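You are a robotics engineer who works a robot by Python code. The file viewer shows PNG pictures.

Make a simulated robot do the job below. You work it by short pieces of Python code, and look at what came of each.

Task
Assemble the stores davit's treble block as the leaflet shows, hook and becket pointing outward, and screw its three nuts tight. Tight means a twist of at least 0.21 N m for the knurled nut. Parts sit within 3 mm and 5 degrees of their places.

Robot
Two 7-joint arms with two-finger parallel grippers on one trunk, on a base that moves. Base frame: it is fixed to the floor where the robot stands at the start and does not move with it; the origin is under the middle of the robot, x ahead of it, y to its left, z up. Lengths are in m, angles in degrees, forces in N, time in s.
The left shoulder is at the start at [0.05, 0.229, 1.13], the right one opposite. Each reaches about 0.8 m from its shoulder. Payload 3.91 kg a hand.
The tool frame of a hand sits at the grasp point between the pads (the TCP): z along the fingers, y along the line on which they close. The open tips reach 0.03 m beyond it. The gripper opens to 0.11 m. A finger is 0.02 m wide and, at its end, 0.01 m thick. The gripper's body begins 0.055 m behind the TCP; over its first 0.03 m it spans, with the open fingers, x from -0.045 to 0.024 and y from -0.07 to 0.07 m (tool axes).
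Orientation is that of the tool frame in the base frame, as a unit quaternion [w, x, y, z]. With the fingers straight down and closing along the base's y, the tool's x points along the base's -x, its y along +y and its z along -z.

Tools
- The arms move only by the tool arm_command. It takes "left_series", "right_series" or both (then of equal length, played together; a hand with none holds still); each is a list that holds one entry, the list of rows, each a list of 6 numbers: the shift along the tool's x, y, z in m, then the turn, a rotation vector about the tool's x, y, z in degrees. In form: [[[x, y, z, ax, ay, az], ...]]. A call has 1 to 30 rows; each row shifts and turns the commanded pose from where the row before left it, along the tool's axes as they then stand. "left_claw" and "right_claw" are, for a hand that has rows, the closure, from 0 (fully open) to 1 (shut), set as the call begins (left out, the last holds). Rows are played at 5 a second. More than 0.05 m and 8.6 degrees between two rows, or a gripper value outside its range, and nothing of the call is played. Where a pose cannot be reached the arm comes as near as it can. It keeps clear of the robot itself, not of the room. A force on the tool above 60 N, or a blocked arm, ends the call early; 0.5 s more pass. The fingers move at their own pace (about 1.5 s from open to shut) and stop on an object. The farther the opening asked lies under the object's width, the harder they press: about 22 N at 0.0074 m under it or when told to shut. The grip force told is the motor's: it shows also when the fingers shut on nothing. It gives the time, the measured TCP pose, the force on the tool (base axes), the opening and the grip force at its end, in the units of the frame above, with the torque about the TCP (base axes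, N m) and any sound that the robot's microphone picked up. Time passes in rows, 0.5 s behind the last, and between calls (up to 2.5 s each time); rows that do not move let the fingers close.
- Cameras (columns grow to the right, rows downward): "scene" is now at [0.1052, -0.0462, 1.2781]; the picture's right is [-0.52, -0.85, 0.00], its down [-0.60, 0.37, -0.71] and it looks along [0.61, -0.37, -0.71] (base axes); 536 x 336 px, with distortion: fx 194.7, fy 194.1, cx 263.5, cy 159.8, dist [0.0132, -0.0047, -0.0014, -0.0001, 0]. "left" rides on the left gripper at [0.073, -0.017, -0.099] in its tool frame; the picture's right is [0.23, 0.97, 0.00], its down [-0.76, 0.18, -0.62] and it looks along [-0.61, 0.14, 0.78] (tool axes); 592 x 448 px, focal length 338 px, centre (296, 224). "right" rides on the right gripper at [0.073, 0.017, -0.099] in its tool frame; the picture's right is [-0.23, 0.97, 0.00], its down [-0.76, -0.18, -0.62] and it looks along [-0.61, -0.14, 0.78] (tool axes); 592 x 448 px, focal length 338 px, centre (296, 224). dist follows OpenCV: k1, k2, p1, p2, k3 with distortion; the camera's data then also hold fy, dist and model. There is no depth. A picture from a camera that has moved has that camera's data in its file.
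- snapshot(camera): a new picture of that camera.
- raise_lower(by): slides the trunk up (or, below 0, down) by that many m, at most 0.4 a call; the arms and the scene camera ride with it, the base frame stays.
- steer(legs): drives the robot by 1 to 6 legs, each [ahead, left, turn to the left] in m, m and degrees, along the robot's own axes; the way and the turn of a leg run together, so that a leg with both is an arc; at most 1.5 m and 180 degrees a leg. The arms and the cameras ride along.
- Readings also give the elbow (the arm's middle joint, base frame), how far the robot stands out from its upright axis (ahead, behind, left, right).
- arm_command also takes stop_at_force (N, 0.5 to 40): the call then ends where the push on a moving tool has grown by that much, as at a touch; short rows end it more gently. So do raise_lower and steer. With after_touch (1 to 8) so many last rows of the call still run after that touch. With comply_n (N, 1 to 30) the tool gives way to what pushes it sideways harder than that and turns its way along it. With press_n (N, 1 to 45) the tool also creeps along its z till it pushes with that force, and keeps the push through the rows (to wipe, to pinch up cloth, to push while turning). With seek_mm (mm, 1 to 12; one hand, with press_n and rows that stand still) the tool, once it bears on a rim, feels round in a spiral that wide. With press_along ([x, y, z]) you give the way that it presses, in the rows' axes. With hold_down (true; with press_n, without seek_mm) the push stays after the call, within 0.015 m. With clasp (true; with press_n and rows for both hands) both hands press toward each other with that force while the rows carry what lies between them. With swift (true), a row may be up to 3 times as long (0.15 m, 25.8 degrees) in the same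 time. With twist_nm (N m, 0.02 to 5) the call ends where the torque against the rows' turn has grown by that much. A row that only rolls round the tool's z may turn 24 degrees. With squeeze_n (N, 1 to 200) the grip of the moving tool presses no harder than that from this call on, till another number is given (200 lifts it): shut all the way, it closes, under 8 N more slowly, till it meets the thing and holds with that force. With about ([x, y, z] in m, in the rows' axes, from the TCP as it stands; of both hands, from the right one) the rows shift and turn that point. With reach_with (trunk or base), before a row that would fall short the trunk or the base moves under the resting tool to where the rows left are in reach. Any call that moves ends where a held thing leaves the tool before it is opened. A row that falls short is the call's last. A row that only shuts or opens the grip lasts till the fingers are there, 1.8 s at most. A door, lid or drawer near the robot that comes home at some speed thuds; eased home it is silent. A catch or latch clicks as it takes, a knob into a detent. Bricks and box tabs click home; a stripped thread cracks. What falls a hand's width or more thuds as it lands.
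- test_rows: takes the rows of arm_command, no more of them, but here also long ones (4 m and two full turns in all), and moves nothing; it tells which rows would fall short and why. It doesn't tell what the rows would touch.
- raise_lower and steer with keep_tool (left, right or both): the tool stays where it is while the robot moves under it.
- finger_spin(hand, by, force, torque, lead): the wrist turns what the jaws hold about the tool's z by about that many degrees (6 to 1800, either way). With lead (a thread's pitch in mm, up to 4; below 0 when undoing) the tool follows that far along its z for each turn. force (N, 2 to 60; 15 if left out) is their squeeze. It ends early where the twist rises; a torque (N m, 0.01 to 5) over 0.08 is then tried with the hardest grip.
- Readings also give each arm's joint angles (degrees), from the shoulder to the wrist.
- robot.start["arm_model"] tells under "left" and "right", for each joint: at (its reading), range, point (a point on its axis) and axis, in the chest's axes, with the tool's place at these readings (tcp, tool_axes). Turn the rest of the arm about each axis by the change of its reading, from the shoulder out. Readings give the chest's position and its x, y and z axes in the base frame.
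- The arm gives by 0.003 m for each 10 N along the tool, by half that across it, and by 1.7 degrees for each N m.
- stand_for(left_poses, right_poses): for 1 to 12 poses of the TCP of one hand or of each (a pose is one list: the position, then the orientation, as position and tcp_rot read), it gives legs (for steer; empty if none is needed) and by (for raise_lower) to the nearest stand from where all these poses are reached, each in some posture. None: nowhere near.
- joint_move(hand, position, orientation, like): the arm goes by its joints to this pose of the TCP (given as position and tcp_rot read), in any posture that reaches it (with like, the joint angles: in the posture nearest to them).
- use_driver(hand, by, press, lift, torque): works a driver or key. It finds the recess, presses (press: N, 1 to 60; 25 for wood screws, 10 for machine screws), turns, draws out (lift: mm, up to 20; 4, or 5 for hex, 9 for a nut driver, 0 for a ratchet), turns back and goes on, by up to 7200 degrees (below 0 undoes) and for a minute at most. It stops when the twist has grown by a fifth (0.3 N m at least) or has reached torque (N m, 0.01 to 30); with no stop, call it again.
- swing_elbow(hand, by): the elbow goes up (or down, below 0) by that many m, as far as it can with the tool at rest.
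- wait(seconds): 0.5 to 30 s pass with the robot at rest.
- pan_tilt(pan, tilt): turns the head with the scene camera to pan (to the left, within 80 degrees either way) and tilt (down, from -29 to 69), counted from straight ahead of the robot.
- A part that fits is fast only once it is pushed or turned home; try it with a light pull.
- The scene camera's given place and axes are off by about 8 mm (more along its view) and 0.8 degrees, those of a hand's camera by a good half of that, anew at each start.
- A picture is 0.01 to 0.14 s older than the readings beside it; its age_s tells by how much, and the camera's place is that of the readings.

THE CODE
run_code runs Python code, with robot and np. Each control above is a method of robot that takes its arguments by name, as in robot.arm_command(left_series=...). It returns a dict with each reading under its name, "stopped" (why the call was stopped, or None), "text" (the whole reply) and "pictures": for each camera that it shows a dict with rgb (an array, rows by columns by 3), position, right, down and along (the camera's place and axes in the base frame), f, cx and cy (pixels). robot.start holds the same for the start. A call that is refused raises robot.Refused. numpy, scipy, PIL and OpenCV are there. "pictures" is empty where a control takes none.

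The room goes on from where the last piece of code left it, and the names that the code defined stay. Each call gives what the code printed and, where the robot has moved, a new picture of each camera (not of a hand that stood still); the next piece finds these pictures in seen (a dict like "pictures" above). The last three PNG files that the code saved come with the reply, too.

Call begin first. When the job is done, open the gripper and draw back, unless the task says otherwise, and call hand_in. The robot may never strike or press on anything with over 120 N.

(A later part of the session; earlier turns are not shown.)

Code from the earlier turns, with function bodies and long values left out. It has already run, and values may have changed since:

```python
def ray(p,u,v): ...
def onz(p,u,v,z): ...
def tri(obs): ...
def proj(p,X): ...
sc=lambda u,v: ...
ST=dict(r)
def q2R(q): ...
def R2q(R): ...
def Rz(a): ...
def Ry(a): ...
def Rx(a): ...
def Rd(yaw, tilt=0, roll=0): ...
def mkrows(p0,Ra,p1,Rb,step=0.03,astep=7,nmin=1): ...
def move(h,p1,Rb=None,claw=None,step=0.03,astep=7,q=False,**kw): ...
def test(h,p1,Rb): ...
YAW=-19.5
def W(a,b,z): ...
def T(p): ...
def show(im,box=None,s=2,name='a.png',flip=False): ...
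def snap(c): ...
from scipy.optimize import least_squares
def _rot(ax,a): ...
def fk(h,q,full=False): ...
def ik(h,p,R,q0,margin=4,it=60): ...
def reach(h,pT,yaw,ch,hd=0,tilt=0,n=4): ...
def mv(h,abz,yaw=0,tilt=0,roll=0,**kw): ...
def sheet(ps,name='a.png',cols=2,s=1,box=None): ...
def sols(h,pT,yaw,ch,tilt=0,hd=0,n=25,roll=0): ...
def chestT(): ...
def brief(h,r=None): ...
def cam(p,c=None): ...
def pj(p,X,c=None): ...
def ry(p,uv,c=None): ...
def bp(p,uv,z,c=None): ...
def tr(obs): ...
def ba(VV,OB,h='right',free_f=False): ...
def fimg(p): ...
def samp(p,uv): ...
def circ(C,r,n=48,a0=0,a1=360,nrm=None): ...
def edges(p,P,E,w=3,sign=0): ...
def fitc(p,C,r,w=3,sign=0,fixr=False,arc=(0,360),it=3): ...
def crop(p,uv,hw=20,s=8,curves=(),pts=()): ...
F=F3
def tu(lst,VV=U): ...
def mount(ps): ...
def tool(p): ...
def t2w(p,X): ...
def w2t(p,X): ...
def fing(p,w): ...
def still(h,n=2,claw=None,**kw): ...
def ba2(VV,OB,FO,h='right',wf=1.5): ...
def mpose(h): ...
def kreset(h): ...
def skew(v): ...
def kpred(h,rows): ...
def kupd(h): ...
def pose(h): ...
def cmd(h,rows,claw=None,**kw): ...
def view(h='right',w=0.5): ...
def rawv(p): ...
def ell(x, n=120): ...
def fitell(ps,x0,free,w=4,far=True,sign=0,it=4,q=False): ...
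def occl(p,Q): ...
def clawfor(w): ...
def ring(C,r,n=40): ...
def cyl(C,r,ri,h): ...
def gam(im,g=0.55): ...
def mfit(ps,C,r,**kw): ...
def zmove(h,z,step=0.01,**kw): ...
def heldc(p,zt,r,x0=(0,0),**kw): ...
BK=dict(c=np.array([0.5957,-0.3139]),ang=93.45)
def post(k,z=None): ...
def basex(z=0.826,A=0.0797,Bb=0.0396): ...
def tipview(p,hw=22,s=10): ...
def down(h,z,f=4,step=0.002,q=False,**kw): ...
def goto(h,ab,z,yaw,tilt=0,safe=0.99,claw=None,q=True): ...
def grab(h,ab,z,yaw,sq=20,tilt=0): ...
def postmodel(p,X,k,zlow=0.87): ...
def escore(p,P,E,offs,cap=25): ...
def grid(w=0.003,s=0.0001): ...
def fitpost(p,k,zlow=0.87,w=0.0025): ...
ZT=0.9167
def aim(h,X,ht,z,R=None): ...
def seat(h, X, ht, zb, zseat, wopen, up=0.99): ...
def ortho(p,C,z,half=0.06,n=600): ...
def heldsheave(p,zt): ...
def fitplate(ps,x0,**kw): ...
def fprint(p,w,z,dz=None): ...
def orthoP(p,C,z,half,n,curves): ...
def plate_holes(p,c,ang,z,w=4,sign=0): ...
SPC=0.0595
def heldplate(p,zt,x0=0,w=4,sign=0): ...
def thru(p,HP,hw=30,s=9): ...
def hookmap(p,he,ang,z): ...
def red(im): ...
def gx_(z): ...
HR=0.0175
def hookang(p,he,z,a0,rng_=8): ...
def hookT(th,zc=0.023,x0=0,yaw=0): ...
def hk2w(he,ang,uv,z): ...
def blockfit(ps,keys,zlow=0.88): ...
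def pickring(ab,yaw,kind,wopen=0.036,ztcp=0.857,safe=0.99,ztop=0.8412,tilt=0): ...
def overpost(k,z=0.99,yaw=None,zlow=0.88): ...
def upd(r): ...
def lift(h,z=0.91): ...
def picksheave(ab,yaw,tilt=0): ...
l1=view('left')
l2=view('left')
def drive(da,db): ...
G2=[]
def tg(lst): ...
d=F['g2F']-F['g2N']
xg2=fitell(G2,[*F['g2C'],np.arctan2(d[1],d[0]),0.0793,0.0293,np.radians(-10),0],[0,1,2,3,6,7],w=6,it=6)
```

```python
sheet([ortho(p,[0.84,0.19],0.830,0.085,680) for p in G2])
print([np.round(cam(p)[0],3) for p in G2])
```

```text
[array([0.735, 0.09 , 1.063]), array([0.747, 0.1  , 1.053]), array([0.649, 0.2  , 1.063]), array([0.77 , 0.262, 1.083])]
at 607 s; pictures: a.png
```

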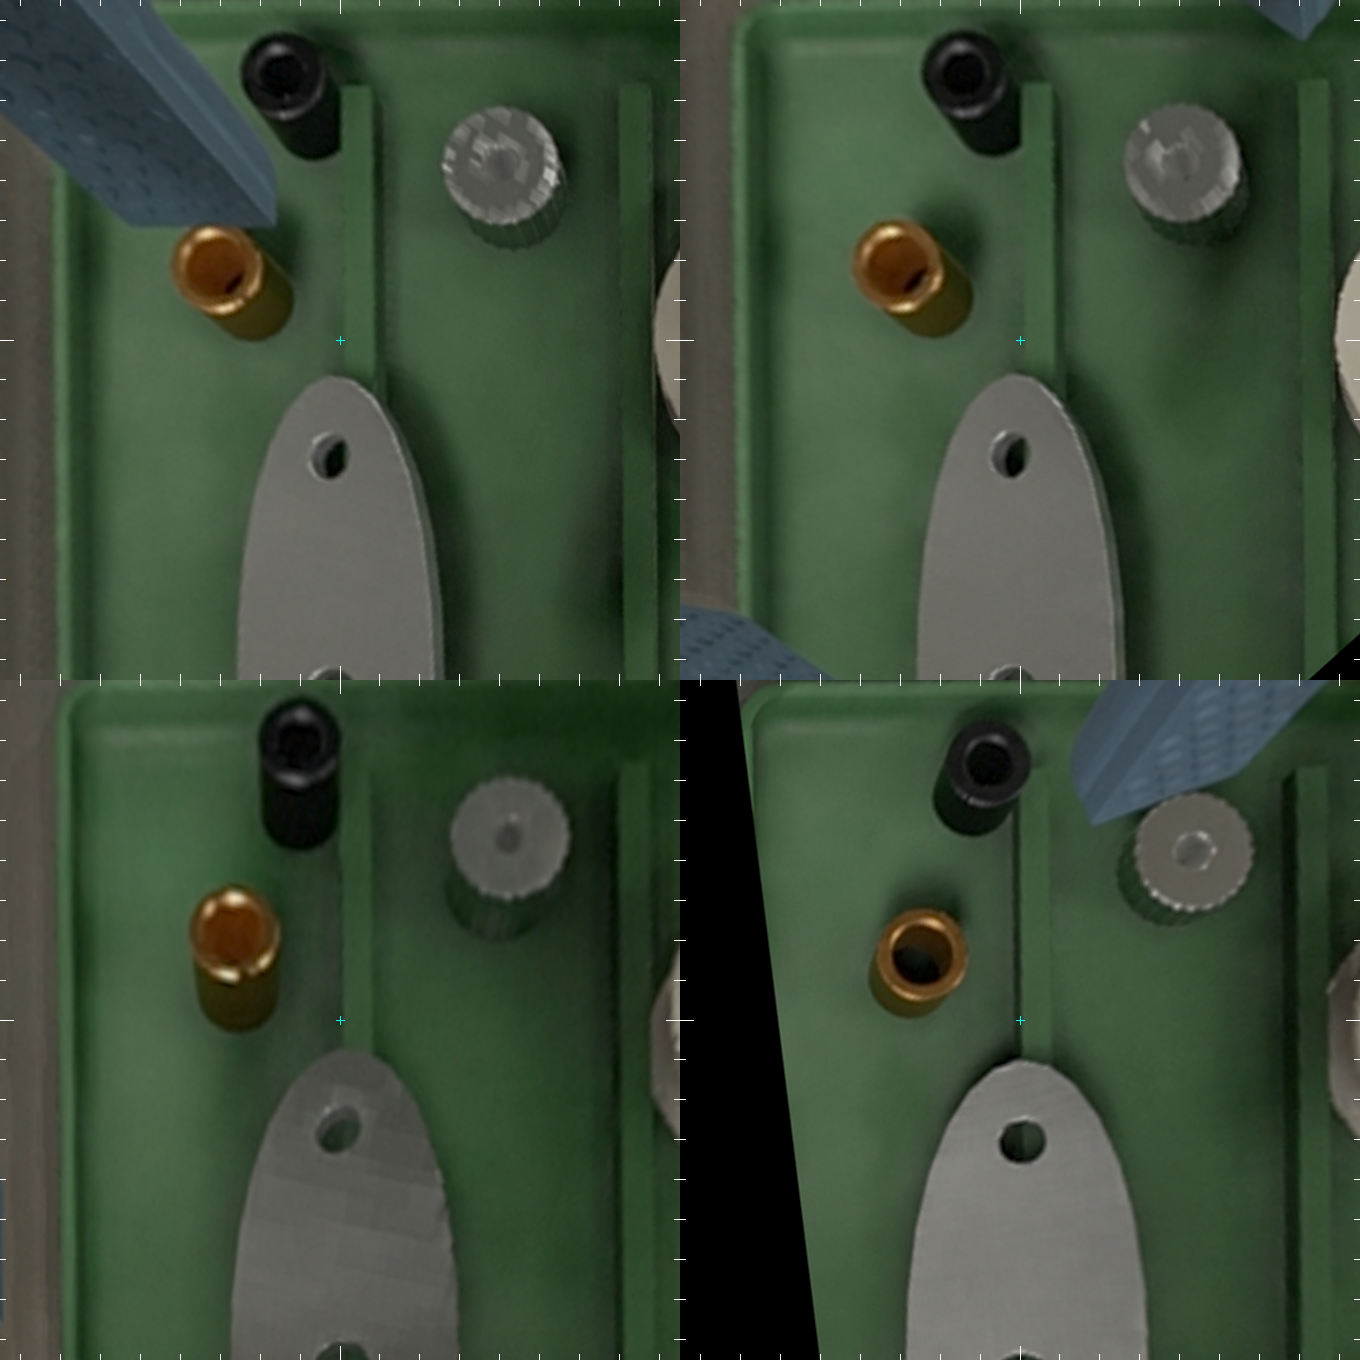

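```python
mv('right',(0.7494,0.1888,0.97),0.5,claw=clawfor(0.068),q=True);zmove('right',0.875,step=0.015,q=True);pa=view()
x=fitell([pa],xg2,[0,1],w=4)
r=down('right',0.858,f=3,step=0.003)
if not r['stopped']: r=down('right',0.850,f=2.5,step=0.001)
zt=pose('right')[0][2]
if zt<0.856:
    cmd('right',[[0,0,-0.0007,0,0,0]]);pb=view(w=0);z=pose('right')[0][2]
    db=x[1]-xg2[1]
    r=mv('right',(0.7494,0.2138-0.034+db,z),0.5,step=0.0008,stop_at_force=6);pc=view()
    cmd('right',[[0,0.002,0,0,0,0]]);pd=view(w=1)
    sheet([gam(p['rgb'],.7) for p in (pa,pb,pc,pd)])
```

```text
ell [0.7487 0.1906 0.835 ] ang 0.38 A,B [0.0793 0.0293] tilt [-18.3798  -0.2633] n 72 med 0.29
right t 613.8 T [0.7496 0.1884 0.858 ] z [ 0.002 -0.001 -1.   ] yaw 0.6 F [-0.4, 0.1, 0.7] M [0.02, -0.01, 0.01] w 0.0683 gf 0.0 q [ 65  22 -80  82  67 -87  58] stop None 
right t 615.9 T [0.7496 0.1884 0.8532] z [ 0.002 -0.001 -1.   ] yaw 0.6 F [-0.8, 0.2, 0.7] M [-0.01, 0.02, -0.02] w 0.0683 gf 0.1 q [ 65  22 -80  82  67 -86  58] stop stopped in row 8 (right hand): the force on the tool changed by as much as was asked; the commanded pose now lies on the row's line, as far along as the tool got 
right t 618.6 T [0.7494 0.1799 0.8534] z [-0.  0. -1.] yaw 0.5 F [-0.3, 3.0, -0.3] M [0.05, -0.01, 0.03] w 0.069 gf 1.7 q [ 65  24 -80  83  67 -86  57] stop None
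at 621 s; pictures: scene, right, a.png
```

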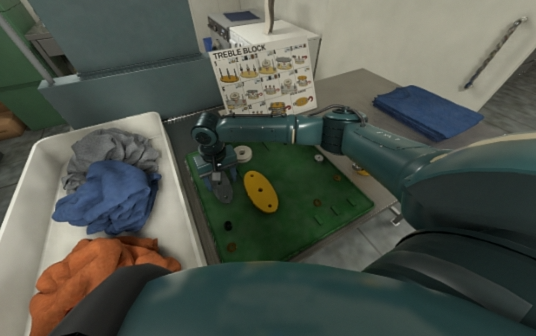

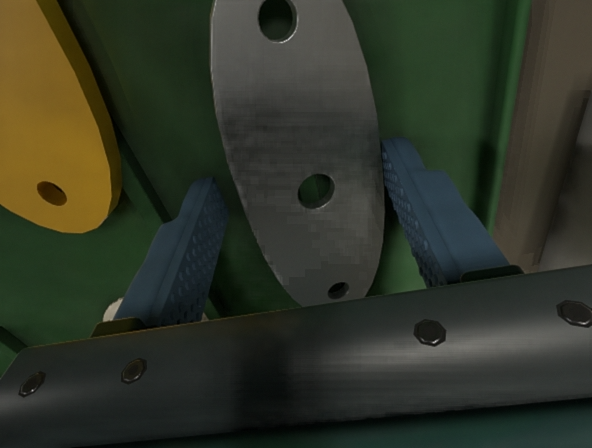

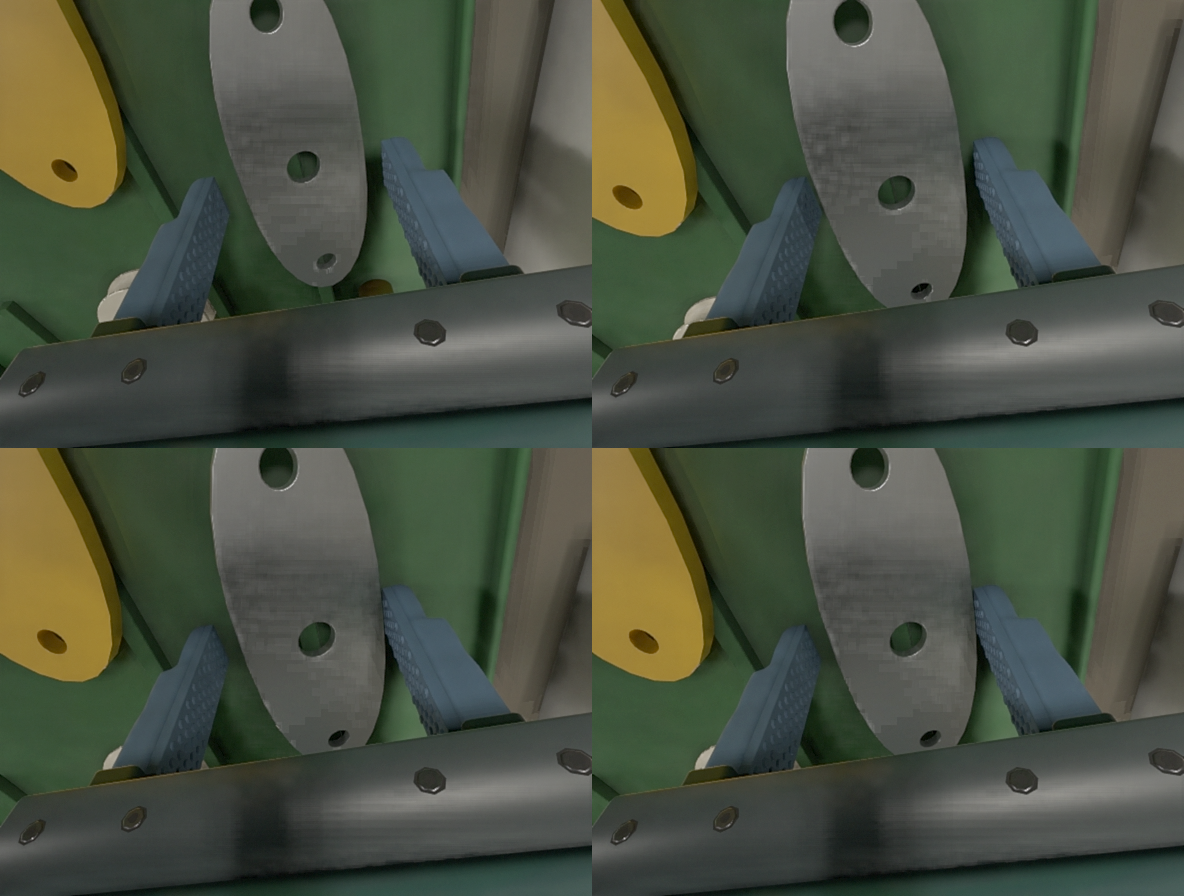

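```python
def rollfit(p,x0):
    best=None
    for roll,dz in((-18,0),(0,0.0)):
        x=np.array(x0);x[6]=np.radians(roll)
        x=fitell([p],x,[0,1,3],w=6,q=True,far=False);P,E,_=ell(x);Q,ok,g=edges(p,P,E,3);ok&=~occl(p,Q);e=np.mean(np.linalg.norm(Q-pj(p,P),axis=1)[ok]<1.0)
        print('   roll',roll,x[:3],'ang %.1f'%np.degrees(x[3]),'fit %.2f'%e)
        if best is None or e>best[0]:best=(e,x)
    return best[1]
for p in (pb,pd): x=rollfit(p,xg2)
ims=[pd]
cmd('right',[[0,-0.001,0,0,0,0]]*2)
for i in range(3):
    r=cmd('right',[[0,-0.00075,0,0,0,0]]*2,stop_at_force=6);brief('right');cmd('right',[[0,0.003,0,0,0,0]]);p=view(w=0.8);ims.append(p);x=rollfit(p,x)
    if abs(x[6])<0.01 or x[1]<0.1845: break
    cmd('right',[[0,-0.0015,0,0,0,0]]*2)
sheet([gam(p['rgb'],.7) for p in ims])
```

```text
roll -18 [0.7488 0.1904 0.835 ] ang 0.8 fit 0.75
   roll 0 [0.7491 0.188  0.835 ] ang -1.0 fit 0.59
   roll -18 [0.7489 0.1884 0.835 ] ang 0.4 fit 0.75
   roll 0 [0.7523 0.1871 0.835 ] ang 0.7 fit 0.49
right t 621.9 T [0.7493 0.1785 0.8538] z [-0.  0. -1.] yaw 0.5 F [1.5, 2.7, -0.3] M [0.08, -0.01, 0.0] w 0.0689 gf 1.1 q [ 65  24 -80  83  67 -86  57] stop None 
   roll -18 [0.7491 0.1877 0.835 ] ang 3.2 fit 0.68
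   roll 0 [0.7487 0.1853 0.835 ] ang 1.4 fit 0.77
at 623 s; pictures: scene, a.png
```

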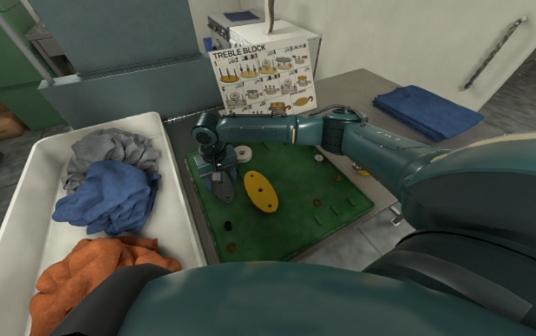

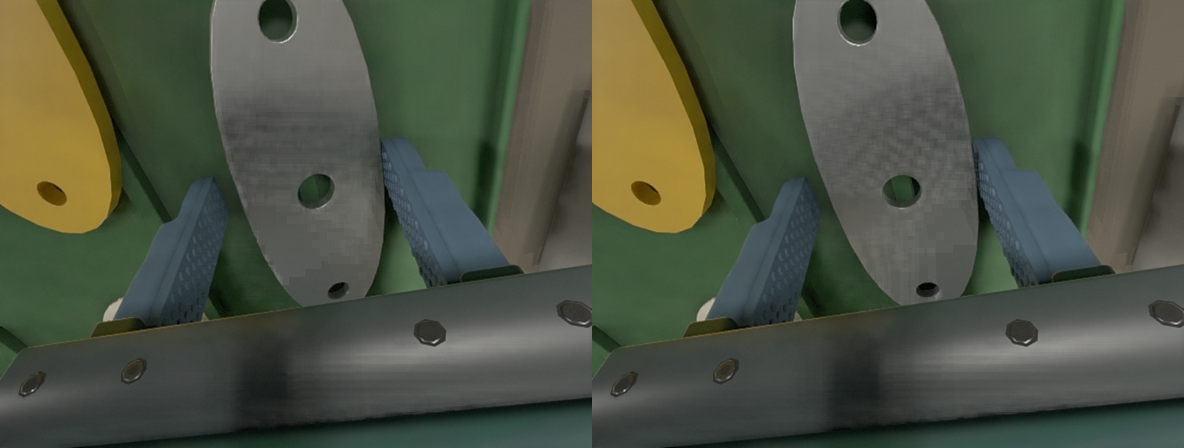

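```python
mv('right',(0.7488,0.1853,0.8592),1.3,step=0.002);pa=view()
still('right',3,1.0,squeeze_n=200);brief('right');p1=view(w=0)
if lift('right',0.93):
    p2=view();HP=heldplate(p2,0.025)
    x=fitell([p2],[*t2w(p2,HP[1]),np.radians(1.3),0.0793,0.0293,0,0],[0,1,3,6],w=4,far=False)
    sheet([gam(p1['rgb'],.7),gam(p2['rgb'],.7)],s=1.4)
```

```text
right t 624.4 T [0.7487 0.1852 0.8592] z [ 0. -0. -1.] yaw 1.3 F [-0.1, -0.5, 0.0] M [0.01, -0.02, -0.02] w 0.0684 gf 0.1 q [ 65  23 -80  83  67 -87  58] stop None 
right t 626.1 T [0.7487 0.1852 0.8592] z [ 0. -0. -1.] yaw 1.3 F [-0.9, 0.8, 0.3] M [0.0, 0.03, -0.01] w 0.0575 gf 22.3 q [ 65  23 -80  83  67 -87  58] stop None 
   [58.55 -0.11 25.  ] r 5.38 q 0.91
   [ 0.06  0.04 25.  ] r 6.43 q 0.72
   [-60.71  -0.06  25.  ] r 5.56 q 0.88
plate in tool [-1.35 -0.34 27.28] yaw,pitch [-0.32  2.09] res [ 0.06 -0.07 -0.18  0.15  0.12 -0.04  0.46]
ell [0.7543 0.1856 0.9027] ang 2.35 A,B [0.0793 0.0293] tilt [-7.5693  0.    ] n 45 med 0.11
at 631 s; pictures: scene, right, a.png
```

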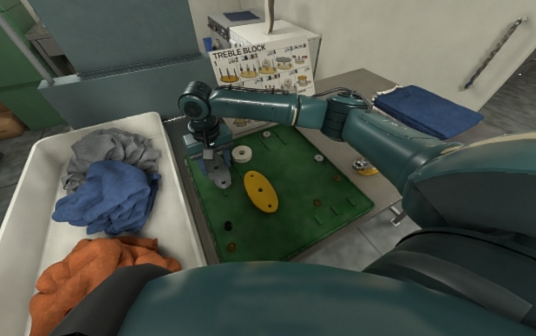

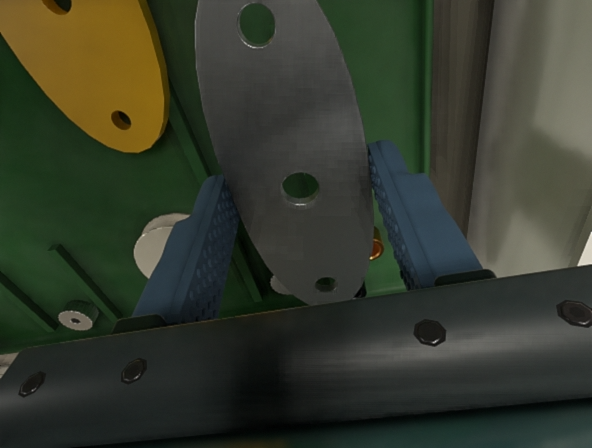

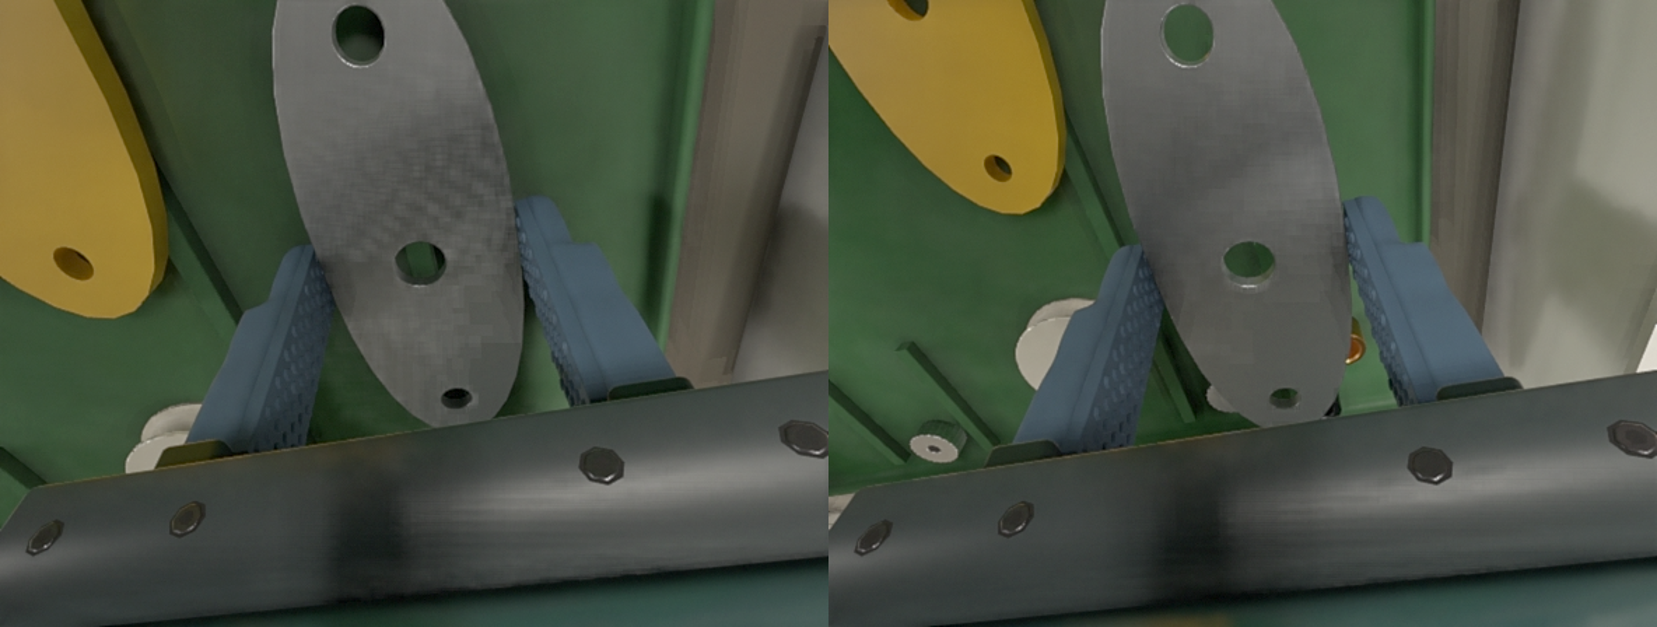

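```python
def heldplate2(p,zt,x0=-0.001,w=2):
    uv=[]
    for s,r in((1,.0056),(0,.0075),(-1,.0056)):
        o=fitc(p,t2w(p,[x0+s*SPC,0,zt]),r,w,0,fixr=True);uv.append(pj(p,o[0]));print('  ',np.round(w2t(p,o[0])*1000,2),'q %.2f'%o[2])
    def pts(x): u=np.array([1,x[3],x[4]]);u/=np.linalg.norm(u);return x[:3]+np.outer([1,0,-1],u)*SPC
    s=least_squares(lambda x:np.r_[(pj(p,t2w(p,pts(x)))-uv).ravel(),(x[2]-zt)*200],[x0,0,zt,0,0],x_scale=1e-3)
    print('plate in tool',np.round(s.x[:3]*1000,2),'yaw,pitch',np.round(np.degrees(s.x[3:]),2));return pts(s.x)
heldplate2(p1,0.0255);heldplate2(p2,0.0255)
zmove('right',1.0,step=0.015,q=True)
mv('right',(0.68,-0.05,1.0),50,step=0.025,q=True)
mv('right',(*(post('C')[:2]+[0.05,-0.06]),1.0),BK['ang'],step=0.025);ha=view()
mv('right',(*(post('C')[:2]+[0.05,0.0]),1.0),BK['ang'],q=True);hb=view()
mv('right',(*(post('C')[:2]+[0.045,0.06]),1.0),BK['ang'],q=True);hc=view()
ims=[];ob={}
for p,k in((ha,'R'),(hb,'C'),(hc,'L')):
    X,im=fitpost(p,k,0.88);print(k,X,post(k));ims.append(im);ob[k]=X
HP=heldplate2(hc,0.0255)
sheet(ims,cols=3)
```

```text
[58.07 -0.74 25.5 ] q 1.00
   [-1.73 -0.23 25.5 ] q 0.95
   [-61.35  -0.08  25.5 ] q 1.00
plate in tool [-1.35 -0.27 24.87] yaw,pitch [-0.32 -0.17]
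   [58.23 -0.34 25.5 ] q 0.91
   [-1.65 -0.2  25.5 ] q 0.92
   [-61.24  -0.12  25.5 ] q 0.89
plate in tool [-1.16 -0.12 24.72] yaw,pitch [-0.07 -0.25]
right t 638.5 T [ 0.6447 -0.3732  0.9998] z [-0.  0. -1.] yaw 93.4 F [0.0, -0.5, -3.0] M [0.03, -0.01, 0.0] w 0.0575 gf 21.7 q [  66   83  -62   66   85  -93 -111] stop None 
R [ 0.6004 -0.3739  0.9167] [ 0.5991 -0.3729  0.9167]
C [ 0.5969 -0.3142  0.9167] [ 0.5955 -0.3135  0.9167]
L [ 0.5933 -0.2539  0.9167] [ 0.5919 -0.2541  0.9167]
   [58.41 -0.24 25.5 ] q 0.55
   [-1.75 -0.25 25.5 ] q 0.98
   [-61.06   0.13  25.5 ] q 0.92
plate in tool [-0.88  0.06 24.15] yaw,pitch [-0.05 -0.7 ]
at 642 s; pictures: scene, right, a.png
```

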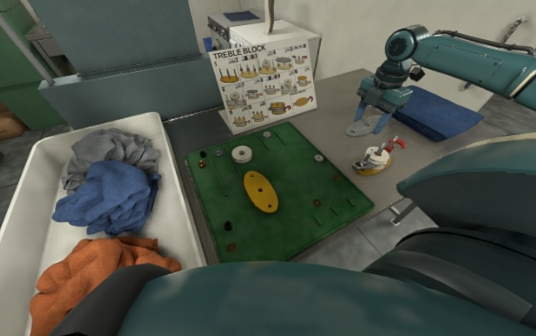

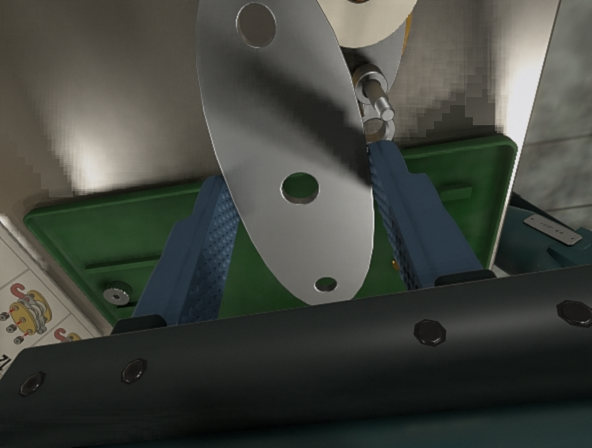

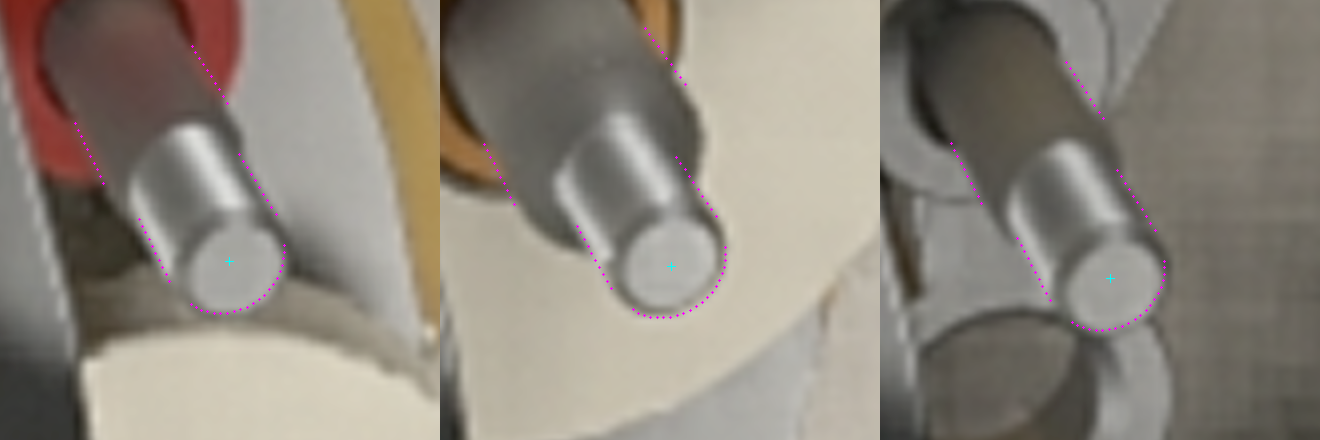

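```python
BK['c']=np.array([0.5967,-0.3138]);BK['ang']=93.4
HP=np.array([[0.0583,-0.0003,0.025],[-0.0013,-0.0002,0.025],[-0.0608,-0.0001,0.025]])
aim('right',post('C'),HP[1],0.99,Rd(YAW+BK['ang']-0.1));aim('right',post('C'),HP[1],0.9497)
brief('right');h3=view()
sheet(thru(h3,HP),cols=3)
```

```text
right t 644.4 T [ 0.5966 -0.3151  0.9497] z [ 0. -0. -1.] yaw 93.3 F [0.8, 0.2, -3.2] M [0.03, 0.03, -0.02] w 0.0575 gf 22.1 q [ 55  95 -68  90  93 -77 -98] stop None
at 645 s; pictures: scene, right, a.png
```

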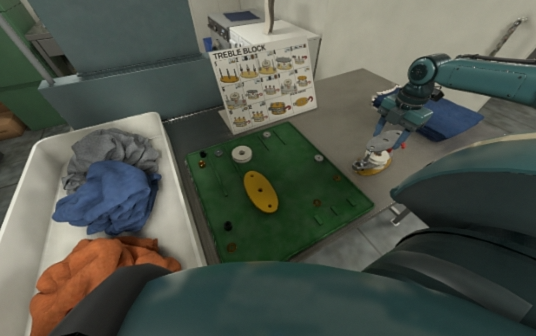

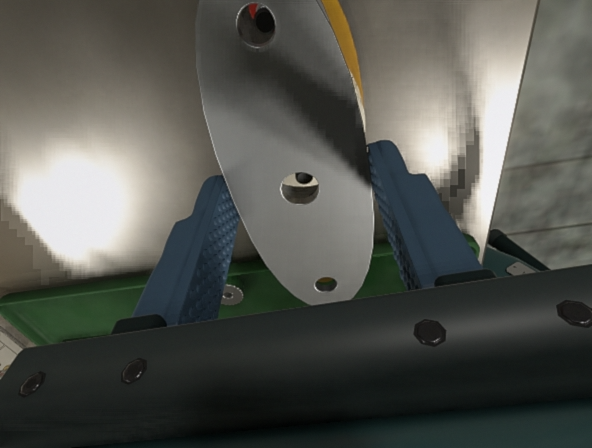

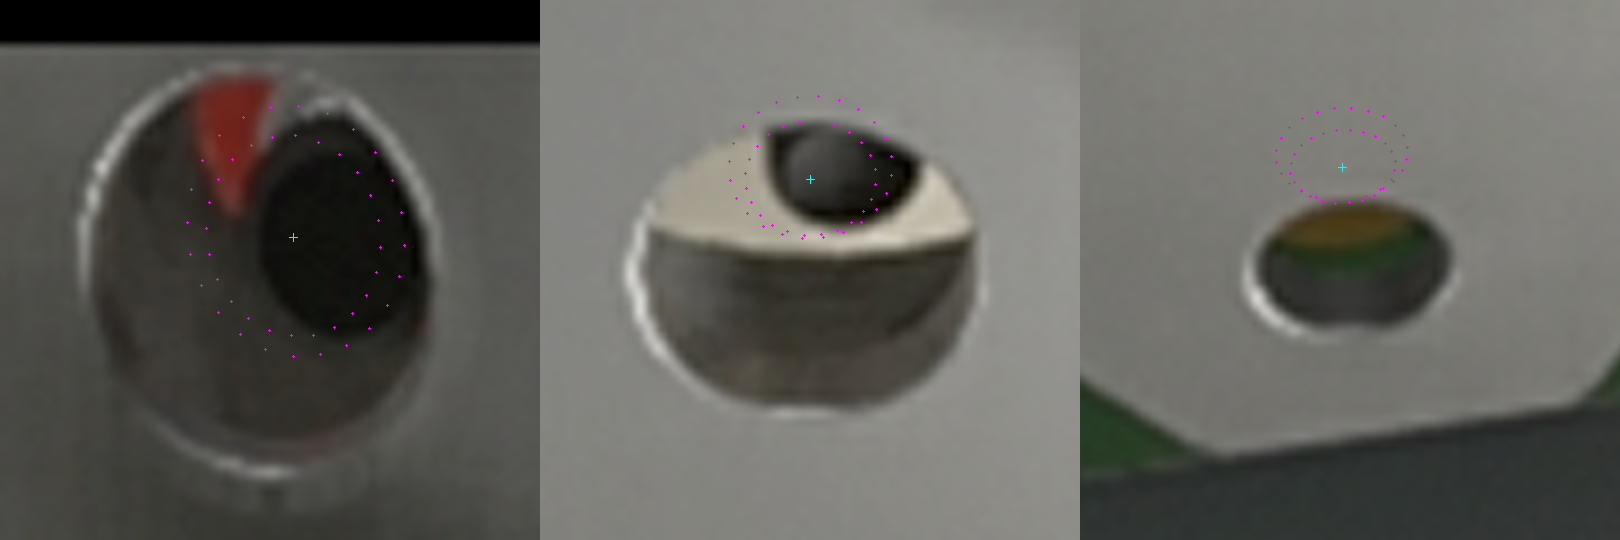

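```python
def thru2(p,HP,hw=30,s=9):
    out=[]
    for i in range(3):
        X=t2w(p,HP[i]);Xt=np.r_[X[:2],ZT];out.append(gam(crop(p,pj(p,X),hw,s,[ring(Xt,.0031,24),ring(Xt-[0,0,.001],.0039,24)],[Xt]),.6))
    return out
cmd('right',[[0.0001,0.00085,0,0,0,0]]*2);h3=view()
sheet(thru2(h3,HP),cols=3)
```

```text
at 646 s; pictures: scene, a.png
```

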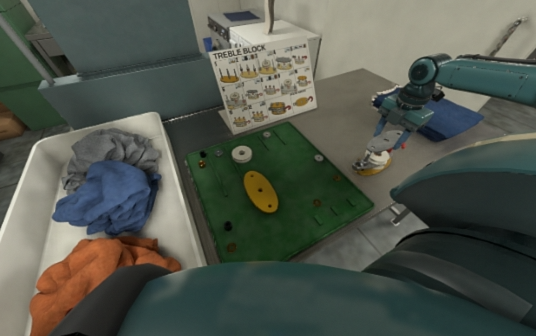

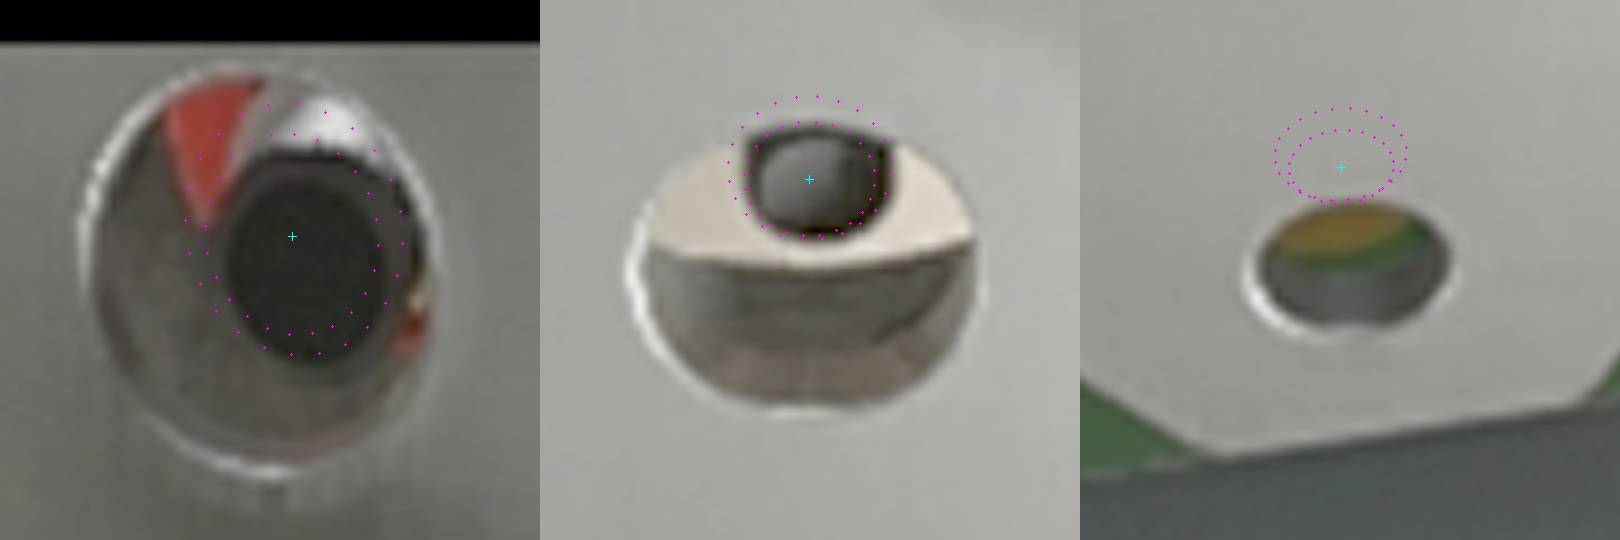

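```python
cmd('right',[[-0.0005,0.0004,0,0,0,0]])
r=down('right',0.938,f=3,step=0.0015);h4=view(w=0)
sheet(thru2(h4,HP),cols=3)
if not r['stopped']: r=down('right',0.915,f=4,step=0.0015)
if not r['stopped']: r=down('right',0.893,f=4,step=0.001)
print('underside',pose('right')[0][2]-0.0295)
```

```text
right t 648.1 T [ 0.5948 -0.315   0.9381] z [ 0. -0. -1.] yaw 93.3 F [-0.7, -0.5, -2.8] M [0.02, -0.05, -0.01] w 0.0575 gf 21.6 q [ 54  95 -69  89  93 -75 -98] stop None 
right t 651.6 T [ 0.5949 -0.315   0.915 ] z [ 0. -0. -1.] yaw 93.3 F [0.2, 0.8, -2.2] M [-0.01, -0.03, 0.01] w 0.0575 gf 22.0 q [ 52  94 -70  88  93 -72 -99] stop None 
right t 656.3 T [ 0.5949 -0.315   0.8983] z [ 0. -0. -1.] yaw 93.3 F [-1.0, -0.6, -1.3] M [0.01, 0.0, -0.01] w 0.0575 gf 21.9 q [ 50  93 -72  87  93 -69 -99] stop stopped in row 21 (right hand): the force on the tool changed by as much as was asked; the commanded pose now lies on the row's line, as far along as the tool got 
underside 0.8688
at 656 s; pictures: scene, right, a.png
```

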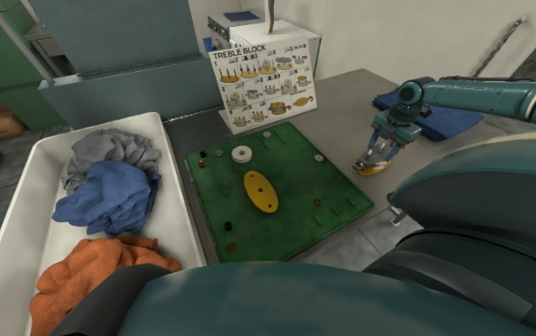

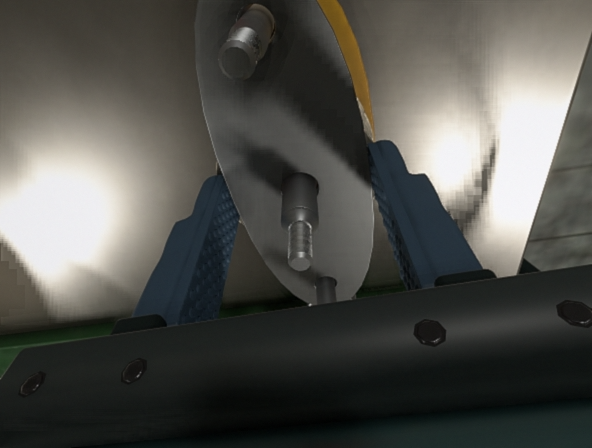

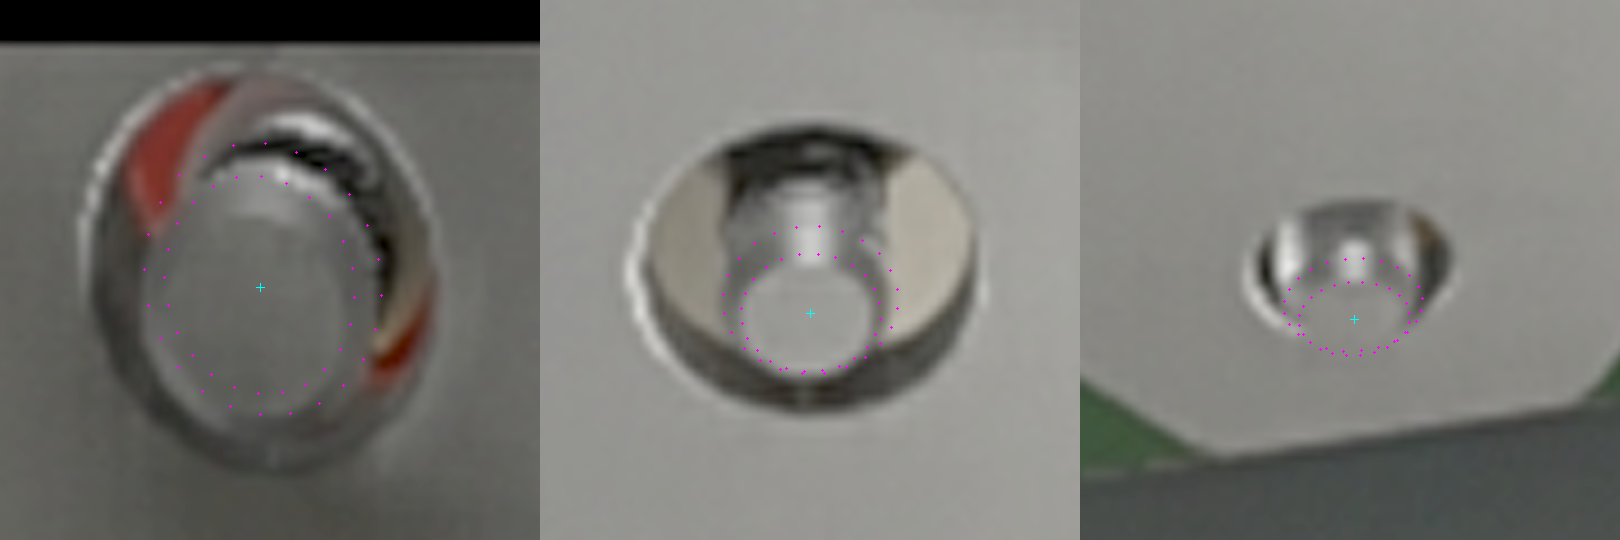

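```python
still('right',2,clawfor(0.08));zmove('right',0.99,step=0.015,q=True);pc=view();print(fitpost(pc,'C',0.89)[0])
mv('right',(0.55,-0.31,0.99),20,claw=0,q=True)
mv('right',(0.50,-0.31,0.96),0,30);s1=view()
blockfit([s1],['LCR'],0.885)
BK['c']=np.array([0.5957,-0.3136])
def stackimg(p,zs,hw=150,s=5):
    cv_=[ell(gx_(z),200)[0] for z in zs]+[ell(basex(0.8275),200)[0]]+[ring(post(k),.0031) for k in 'LCR']
    return gam(crop(p,pj(p,post('C',0.868)),hw,s,cv_),.7)[::-1,::-1]
show(stackimg(s1,[0.850,0.873])[250:-250],s=1)
```

```text
[ 0.5954 -0.3148  0.9167]
right t 663.9 T [ 0.5001 -0.3102  0.9601] z [ 0.5    0.    -0.866] yaw 0.0 F [0.6, -0.3, -0.3] M [0.01, -0.04, 0.04] w 0.1105 gf 0.0 q [ 67 127 -95 112 108 -34 -26] stop None 
  L [ 0.5913 -0.2547] [-1.9 -0.3]
  C [ 0.5953 -0.3134] [-1.4  0.4]
  R [ 0.5977 -0.3727] [-2.5  0.5]
at 664 s; pictures: scene, right, a.png
```

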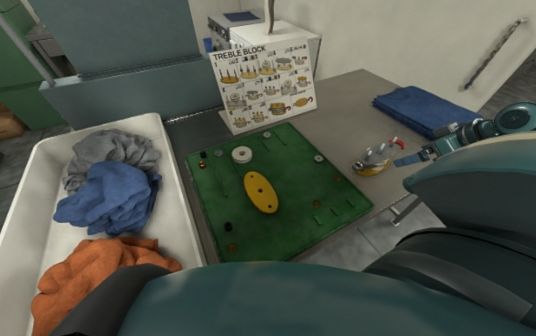

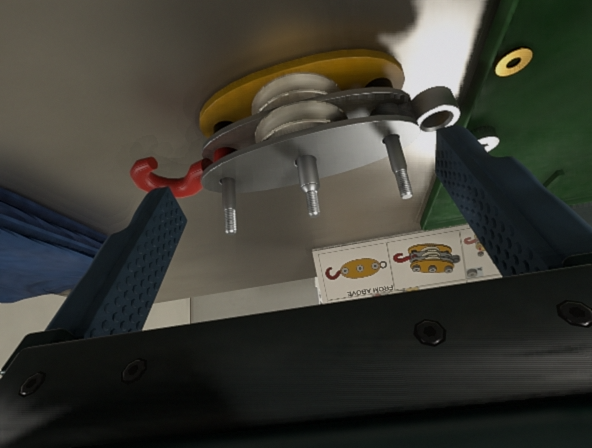

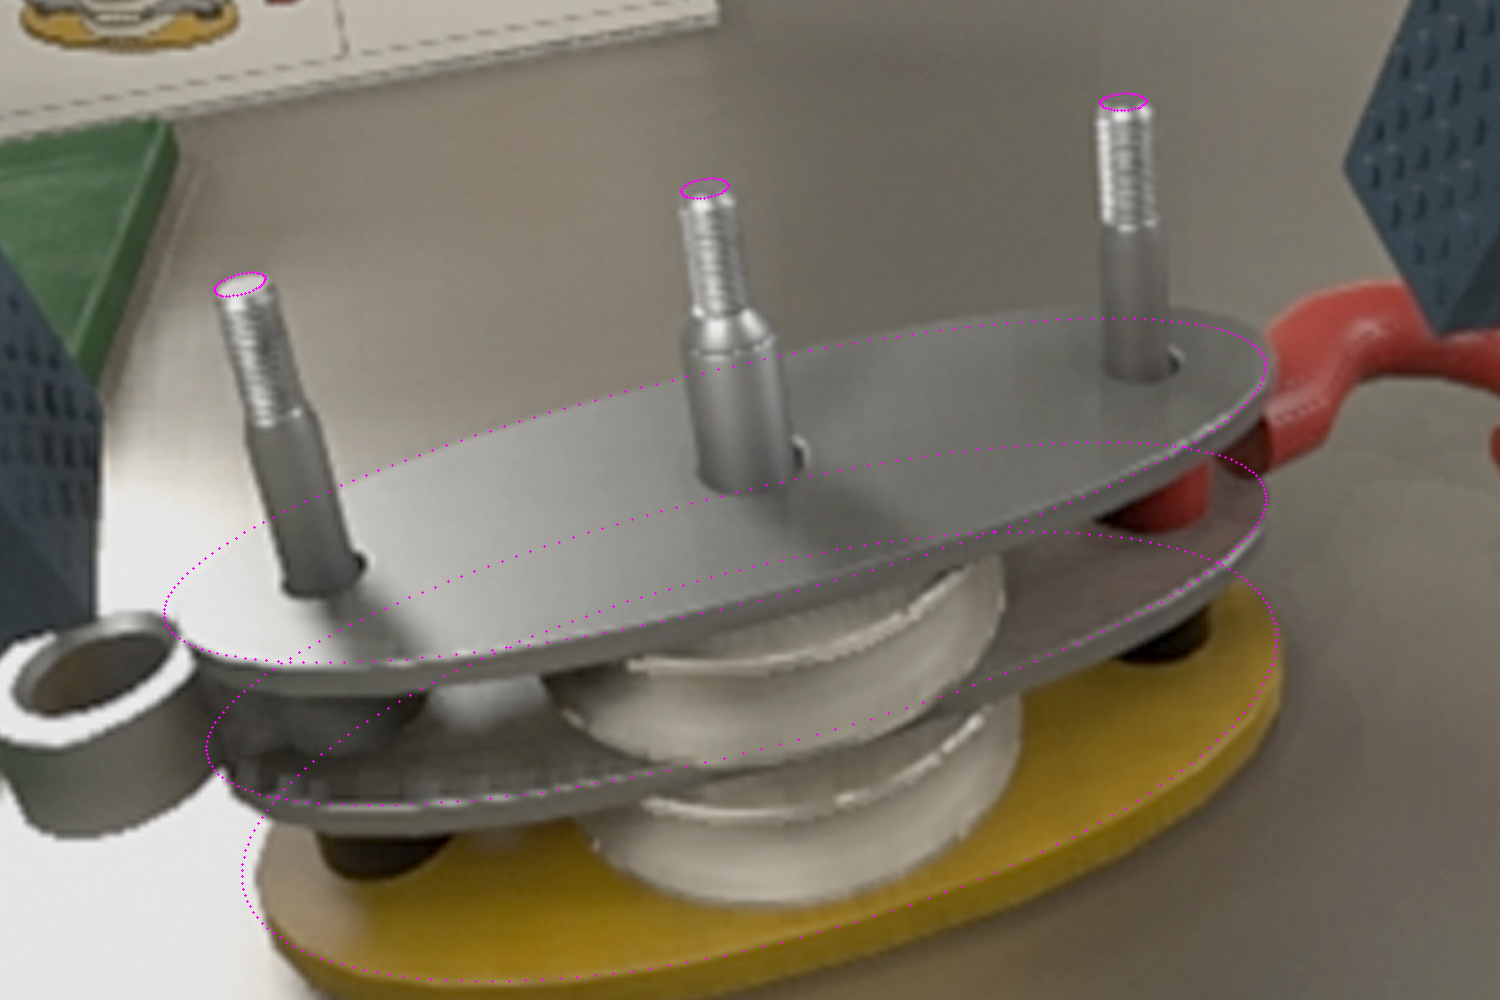

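```python
def pickring(ab,yaw,kind,wopen=0.036,ztcp=0.858,safe=0.99,ztop=0.8405):
    ri,sg={'bush':(.0074,1),'sp':(.0056,0)}[kind]
    r=goto('right',ab,0.89,yaw,claw=clawfor(wopen),safe=safe)
    if r['stopped'] or 'out of reach' in r['text']: return None,[]
    pa=view()
    o=fitc(pa,[ab[0],ab[1],ztop],ri,5,sg);o=fitc(pa,o[0],ri,2,sg);print('found',o)
    ims=[gam(crop(pa,pj(pa,o[0]),44,5,cyl(o[0],.0105,ri,HR)))]
    if o[2]<0.55 or abs(o[1]-ri)>0.0006 or not grab('right',o[0][:2],ztcp,yaw): sheet(ims,cols=1);return None,ims
    zt=pose('right')[0][2]-ztop
    if not lift('right'): return None,ims
    p2=view();hc=heldc(p2,zt,ri,sign=sg);print('held',hc)
    ims.append(gam(crop(p2,pj(p2,t2w(p2,[0,0,.022])),44,5,cyl(t2w(p2,hc[0]),.0105,ri,HR))))
    return hc[0],ims
mv('right',(0.56,-0.28,1.0),20,0)
ht,ims=pickring((0.6062,0.2135),90,'sp')
if ht is not None:
    X,im=overpost('L',zlow=0.885);sheet(ims+[im],cols=3,s=1.2);brief('right')
```

```text
right t 666.0 T [ 0.56   -0.2798  1.    ] z [-0.001 -0.    -1.   ] yaw 20.0 F [-0.1, 0.3, -0.3] M [0.0, 0.01, 0.0] w 0.1105 gf 0.1 q [ 53 105 -62 104  97 -80 -19] stop None 
found (array([0.6067, 0.2138, 0.8405]), np.float64(0.005576156484465404), 0.84375)
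right t 674.6 T [0.6065 0.2138 0.8582] z [-0. -0. -1.] yaw 90.0 F [0.5, 0.9, -0.1] M [0.0, -0.02, 0.03] w 0.0201 gf 22.0 q [ 63  28 -89 112  63 -89  -5] stop None 
held (array([ 0.0005, -0.0001,  0.0177]), np.float64(0.004964226660618607), 0.359375)
post L [ 0.5917 -0.2532  0.9167] [-0.5  1.   0. ]
right t 683.9 T [ 0.5921 -0.2543  0.99  ] z [-0. -0. -1.] yaw 93.4 F [-0.1, 0.1, -0.3] M [-0.02, 0.03, 0.04] w 0.0201 gf 22.2 q [ 65  97 -70 103  92 -85 -87] stop None
at 684 s; pictures: scene, right, a.png
```

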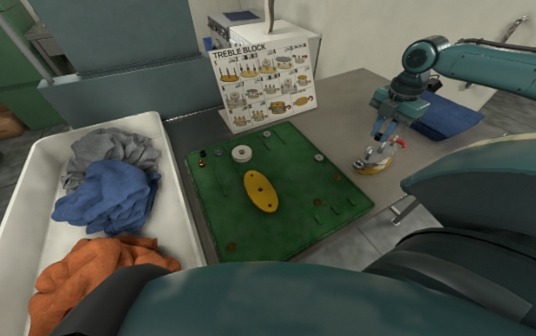

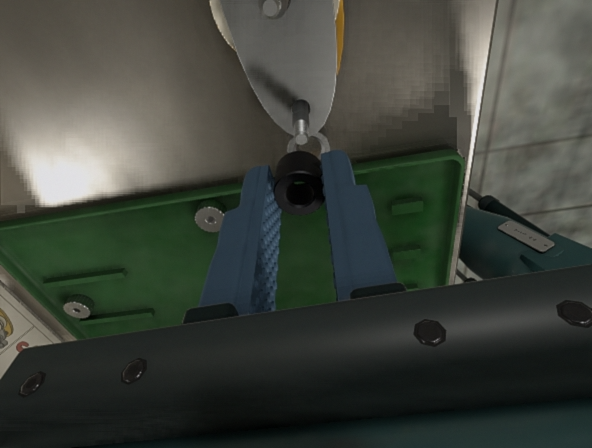

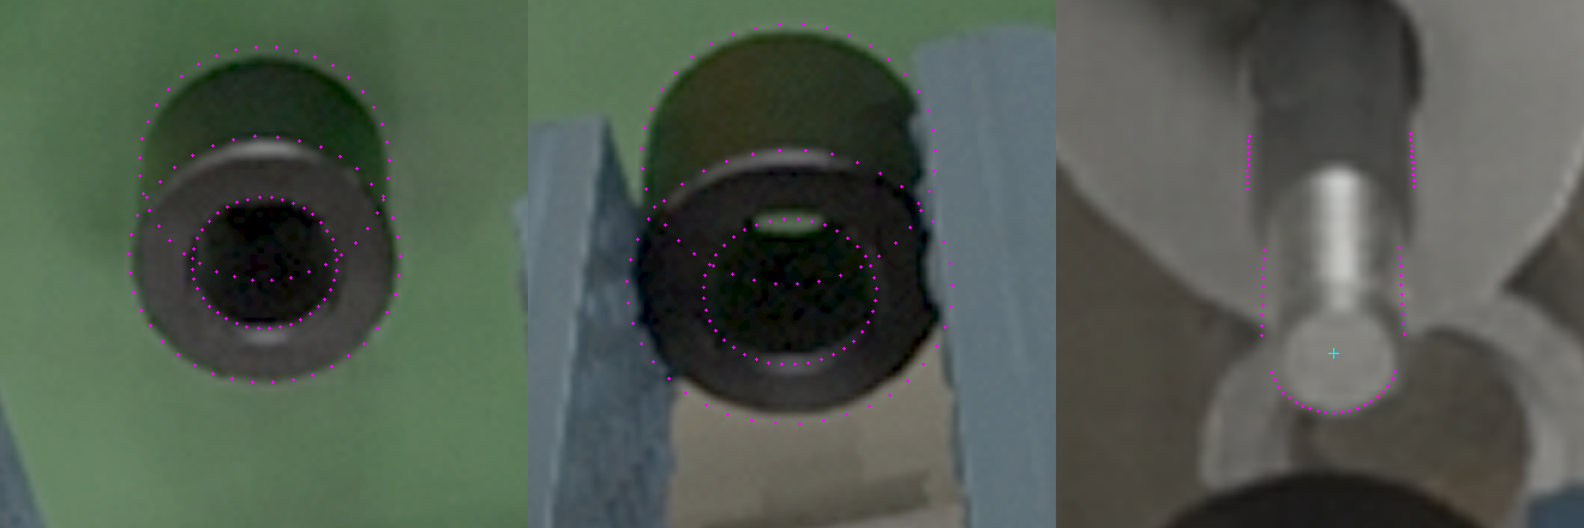

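```python
o=seat('right',X+[-0.0002,-0.0003,0],[0.0003,0,0.035],0.035,0.8732,0.034)
if o:
    sheet([gam(crop(p,(300,185),50,5)) for p in o],name='b.png')
    for tl in (0,8,15): print(tl,[ (y,reach('right',[0.899,0.2,0.858],y,chestT(),tilt=0) is not None) for y in (0,)], [s[:2] for s in sols('right',[0.899,0.2,0.858],20,chestT(),tilt=tl,n=10)[:1]])
    goto('right',(0.85,0.19),0.93,30,10,claw=0,q=False);pa=view()
    mv('right',(0.87,0.17),) if False else None
    sheet([ortho(pa,[0.88,0.195],z,0.06,700) for z in (0.83,0.84)])
```

```text
right t 688.4 T [ 0.5915 -0.2533  0.9248] z [-0. -0. -1.] yaw 93.4 F [0.1, -0.6, -0.7] M [0.03, 0.0, 0.0] w 0.0201 gf 22.0 q [ 59  95 -75 102  90 -74 -86] stop None 
right t 689.6 T [ 0.5917 -0.2533  0.9121] z [-0. -0. -1.] yaw 93.4 F [0.0, -0.2, -0.8] M [-0.03, -0.02, 0.01] w 0.0201 gf 22.2 q [ 58  95 -76 101  89 -72 -86] stop None 
right t 691.1 T [ 0.5917 -0.2533  0.9098] z [-0. -0. -1.] yaw 93.4 F [-0.9, -0.7, 0.8] M [0.01, 0.03, -0.02] w 0.0201 gf 22.4 q [ 58  94 -77 101  89 -71 -86] stop stopped in row 5 (right hand): the force on the tool changed by as much as was asked; the commanded pose now lies on the row's line, as far along as the tool got 
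underside at 0.8748, expected 0.8732
0 [(0, False)] []
8 [(0, False)] [(np.float64(17.8), array([  84.,   -4., -129.,   27.,  123.,  -61.,    7.]))]
15 [(0, False)] [(np.float64(29.8), array([ 71.,   7., -80.,  43.,  68., -67.,  17.]))]
right t 697.7 T [0.8502 0.1895 0.9298] z [ 0.151  0.087 -0.985] yaw 30.0 F [-0.4, 0.4, 0.0] M [0.0, -0.04, 0.04] w 0.1097 gf 0.1 q [ 72  17 -72  66  66 -84  16] stop None
at 698 s; pictures: scene, right, b.png, a.png
```

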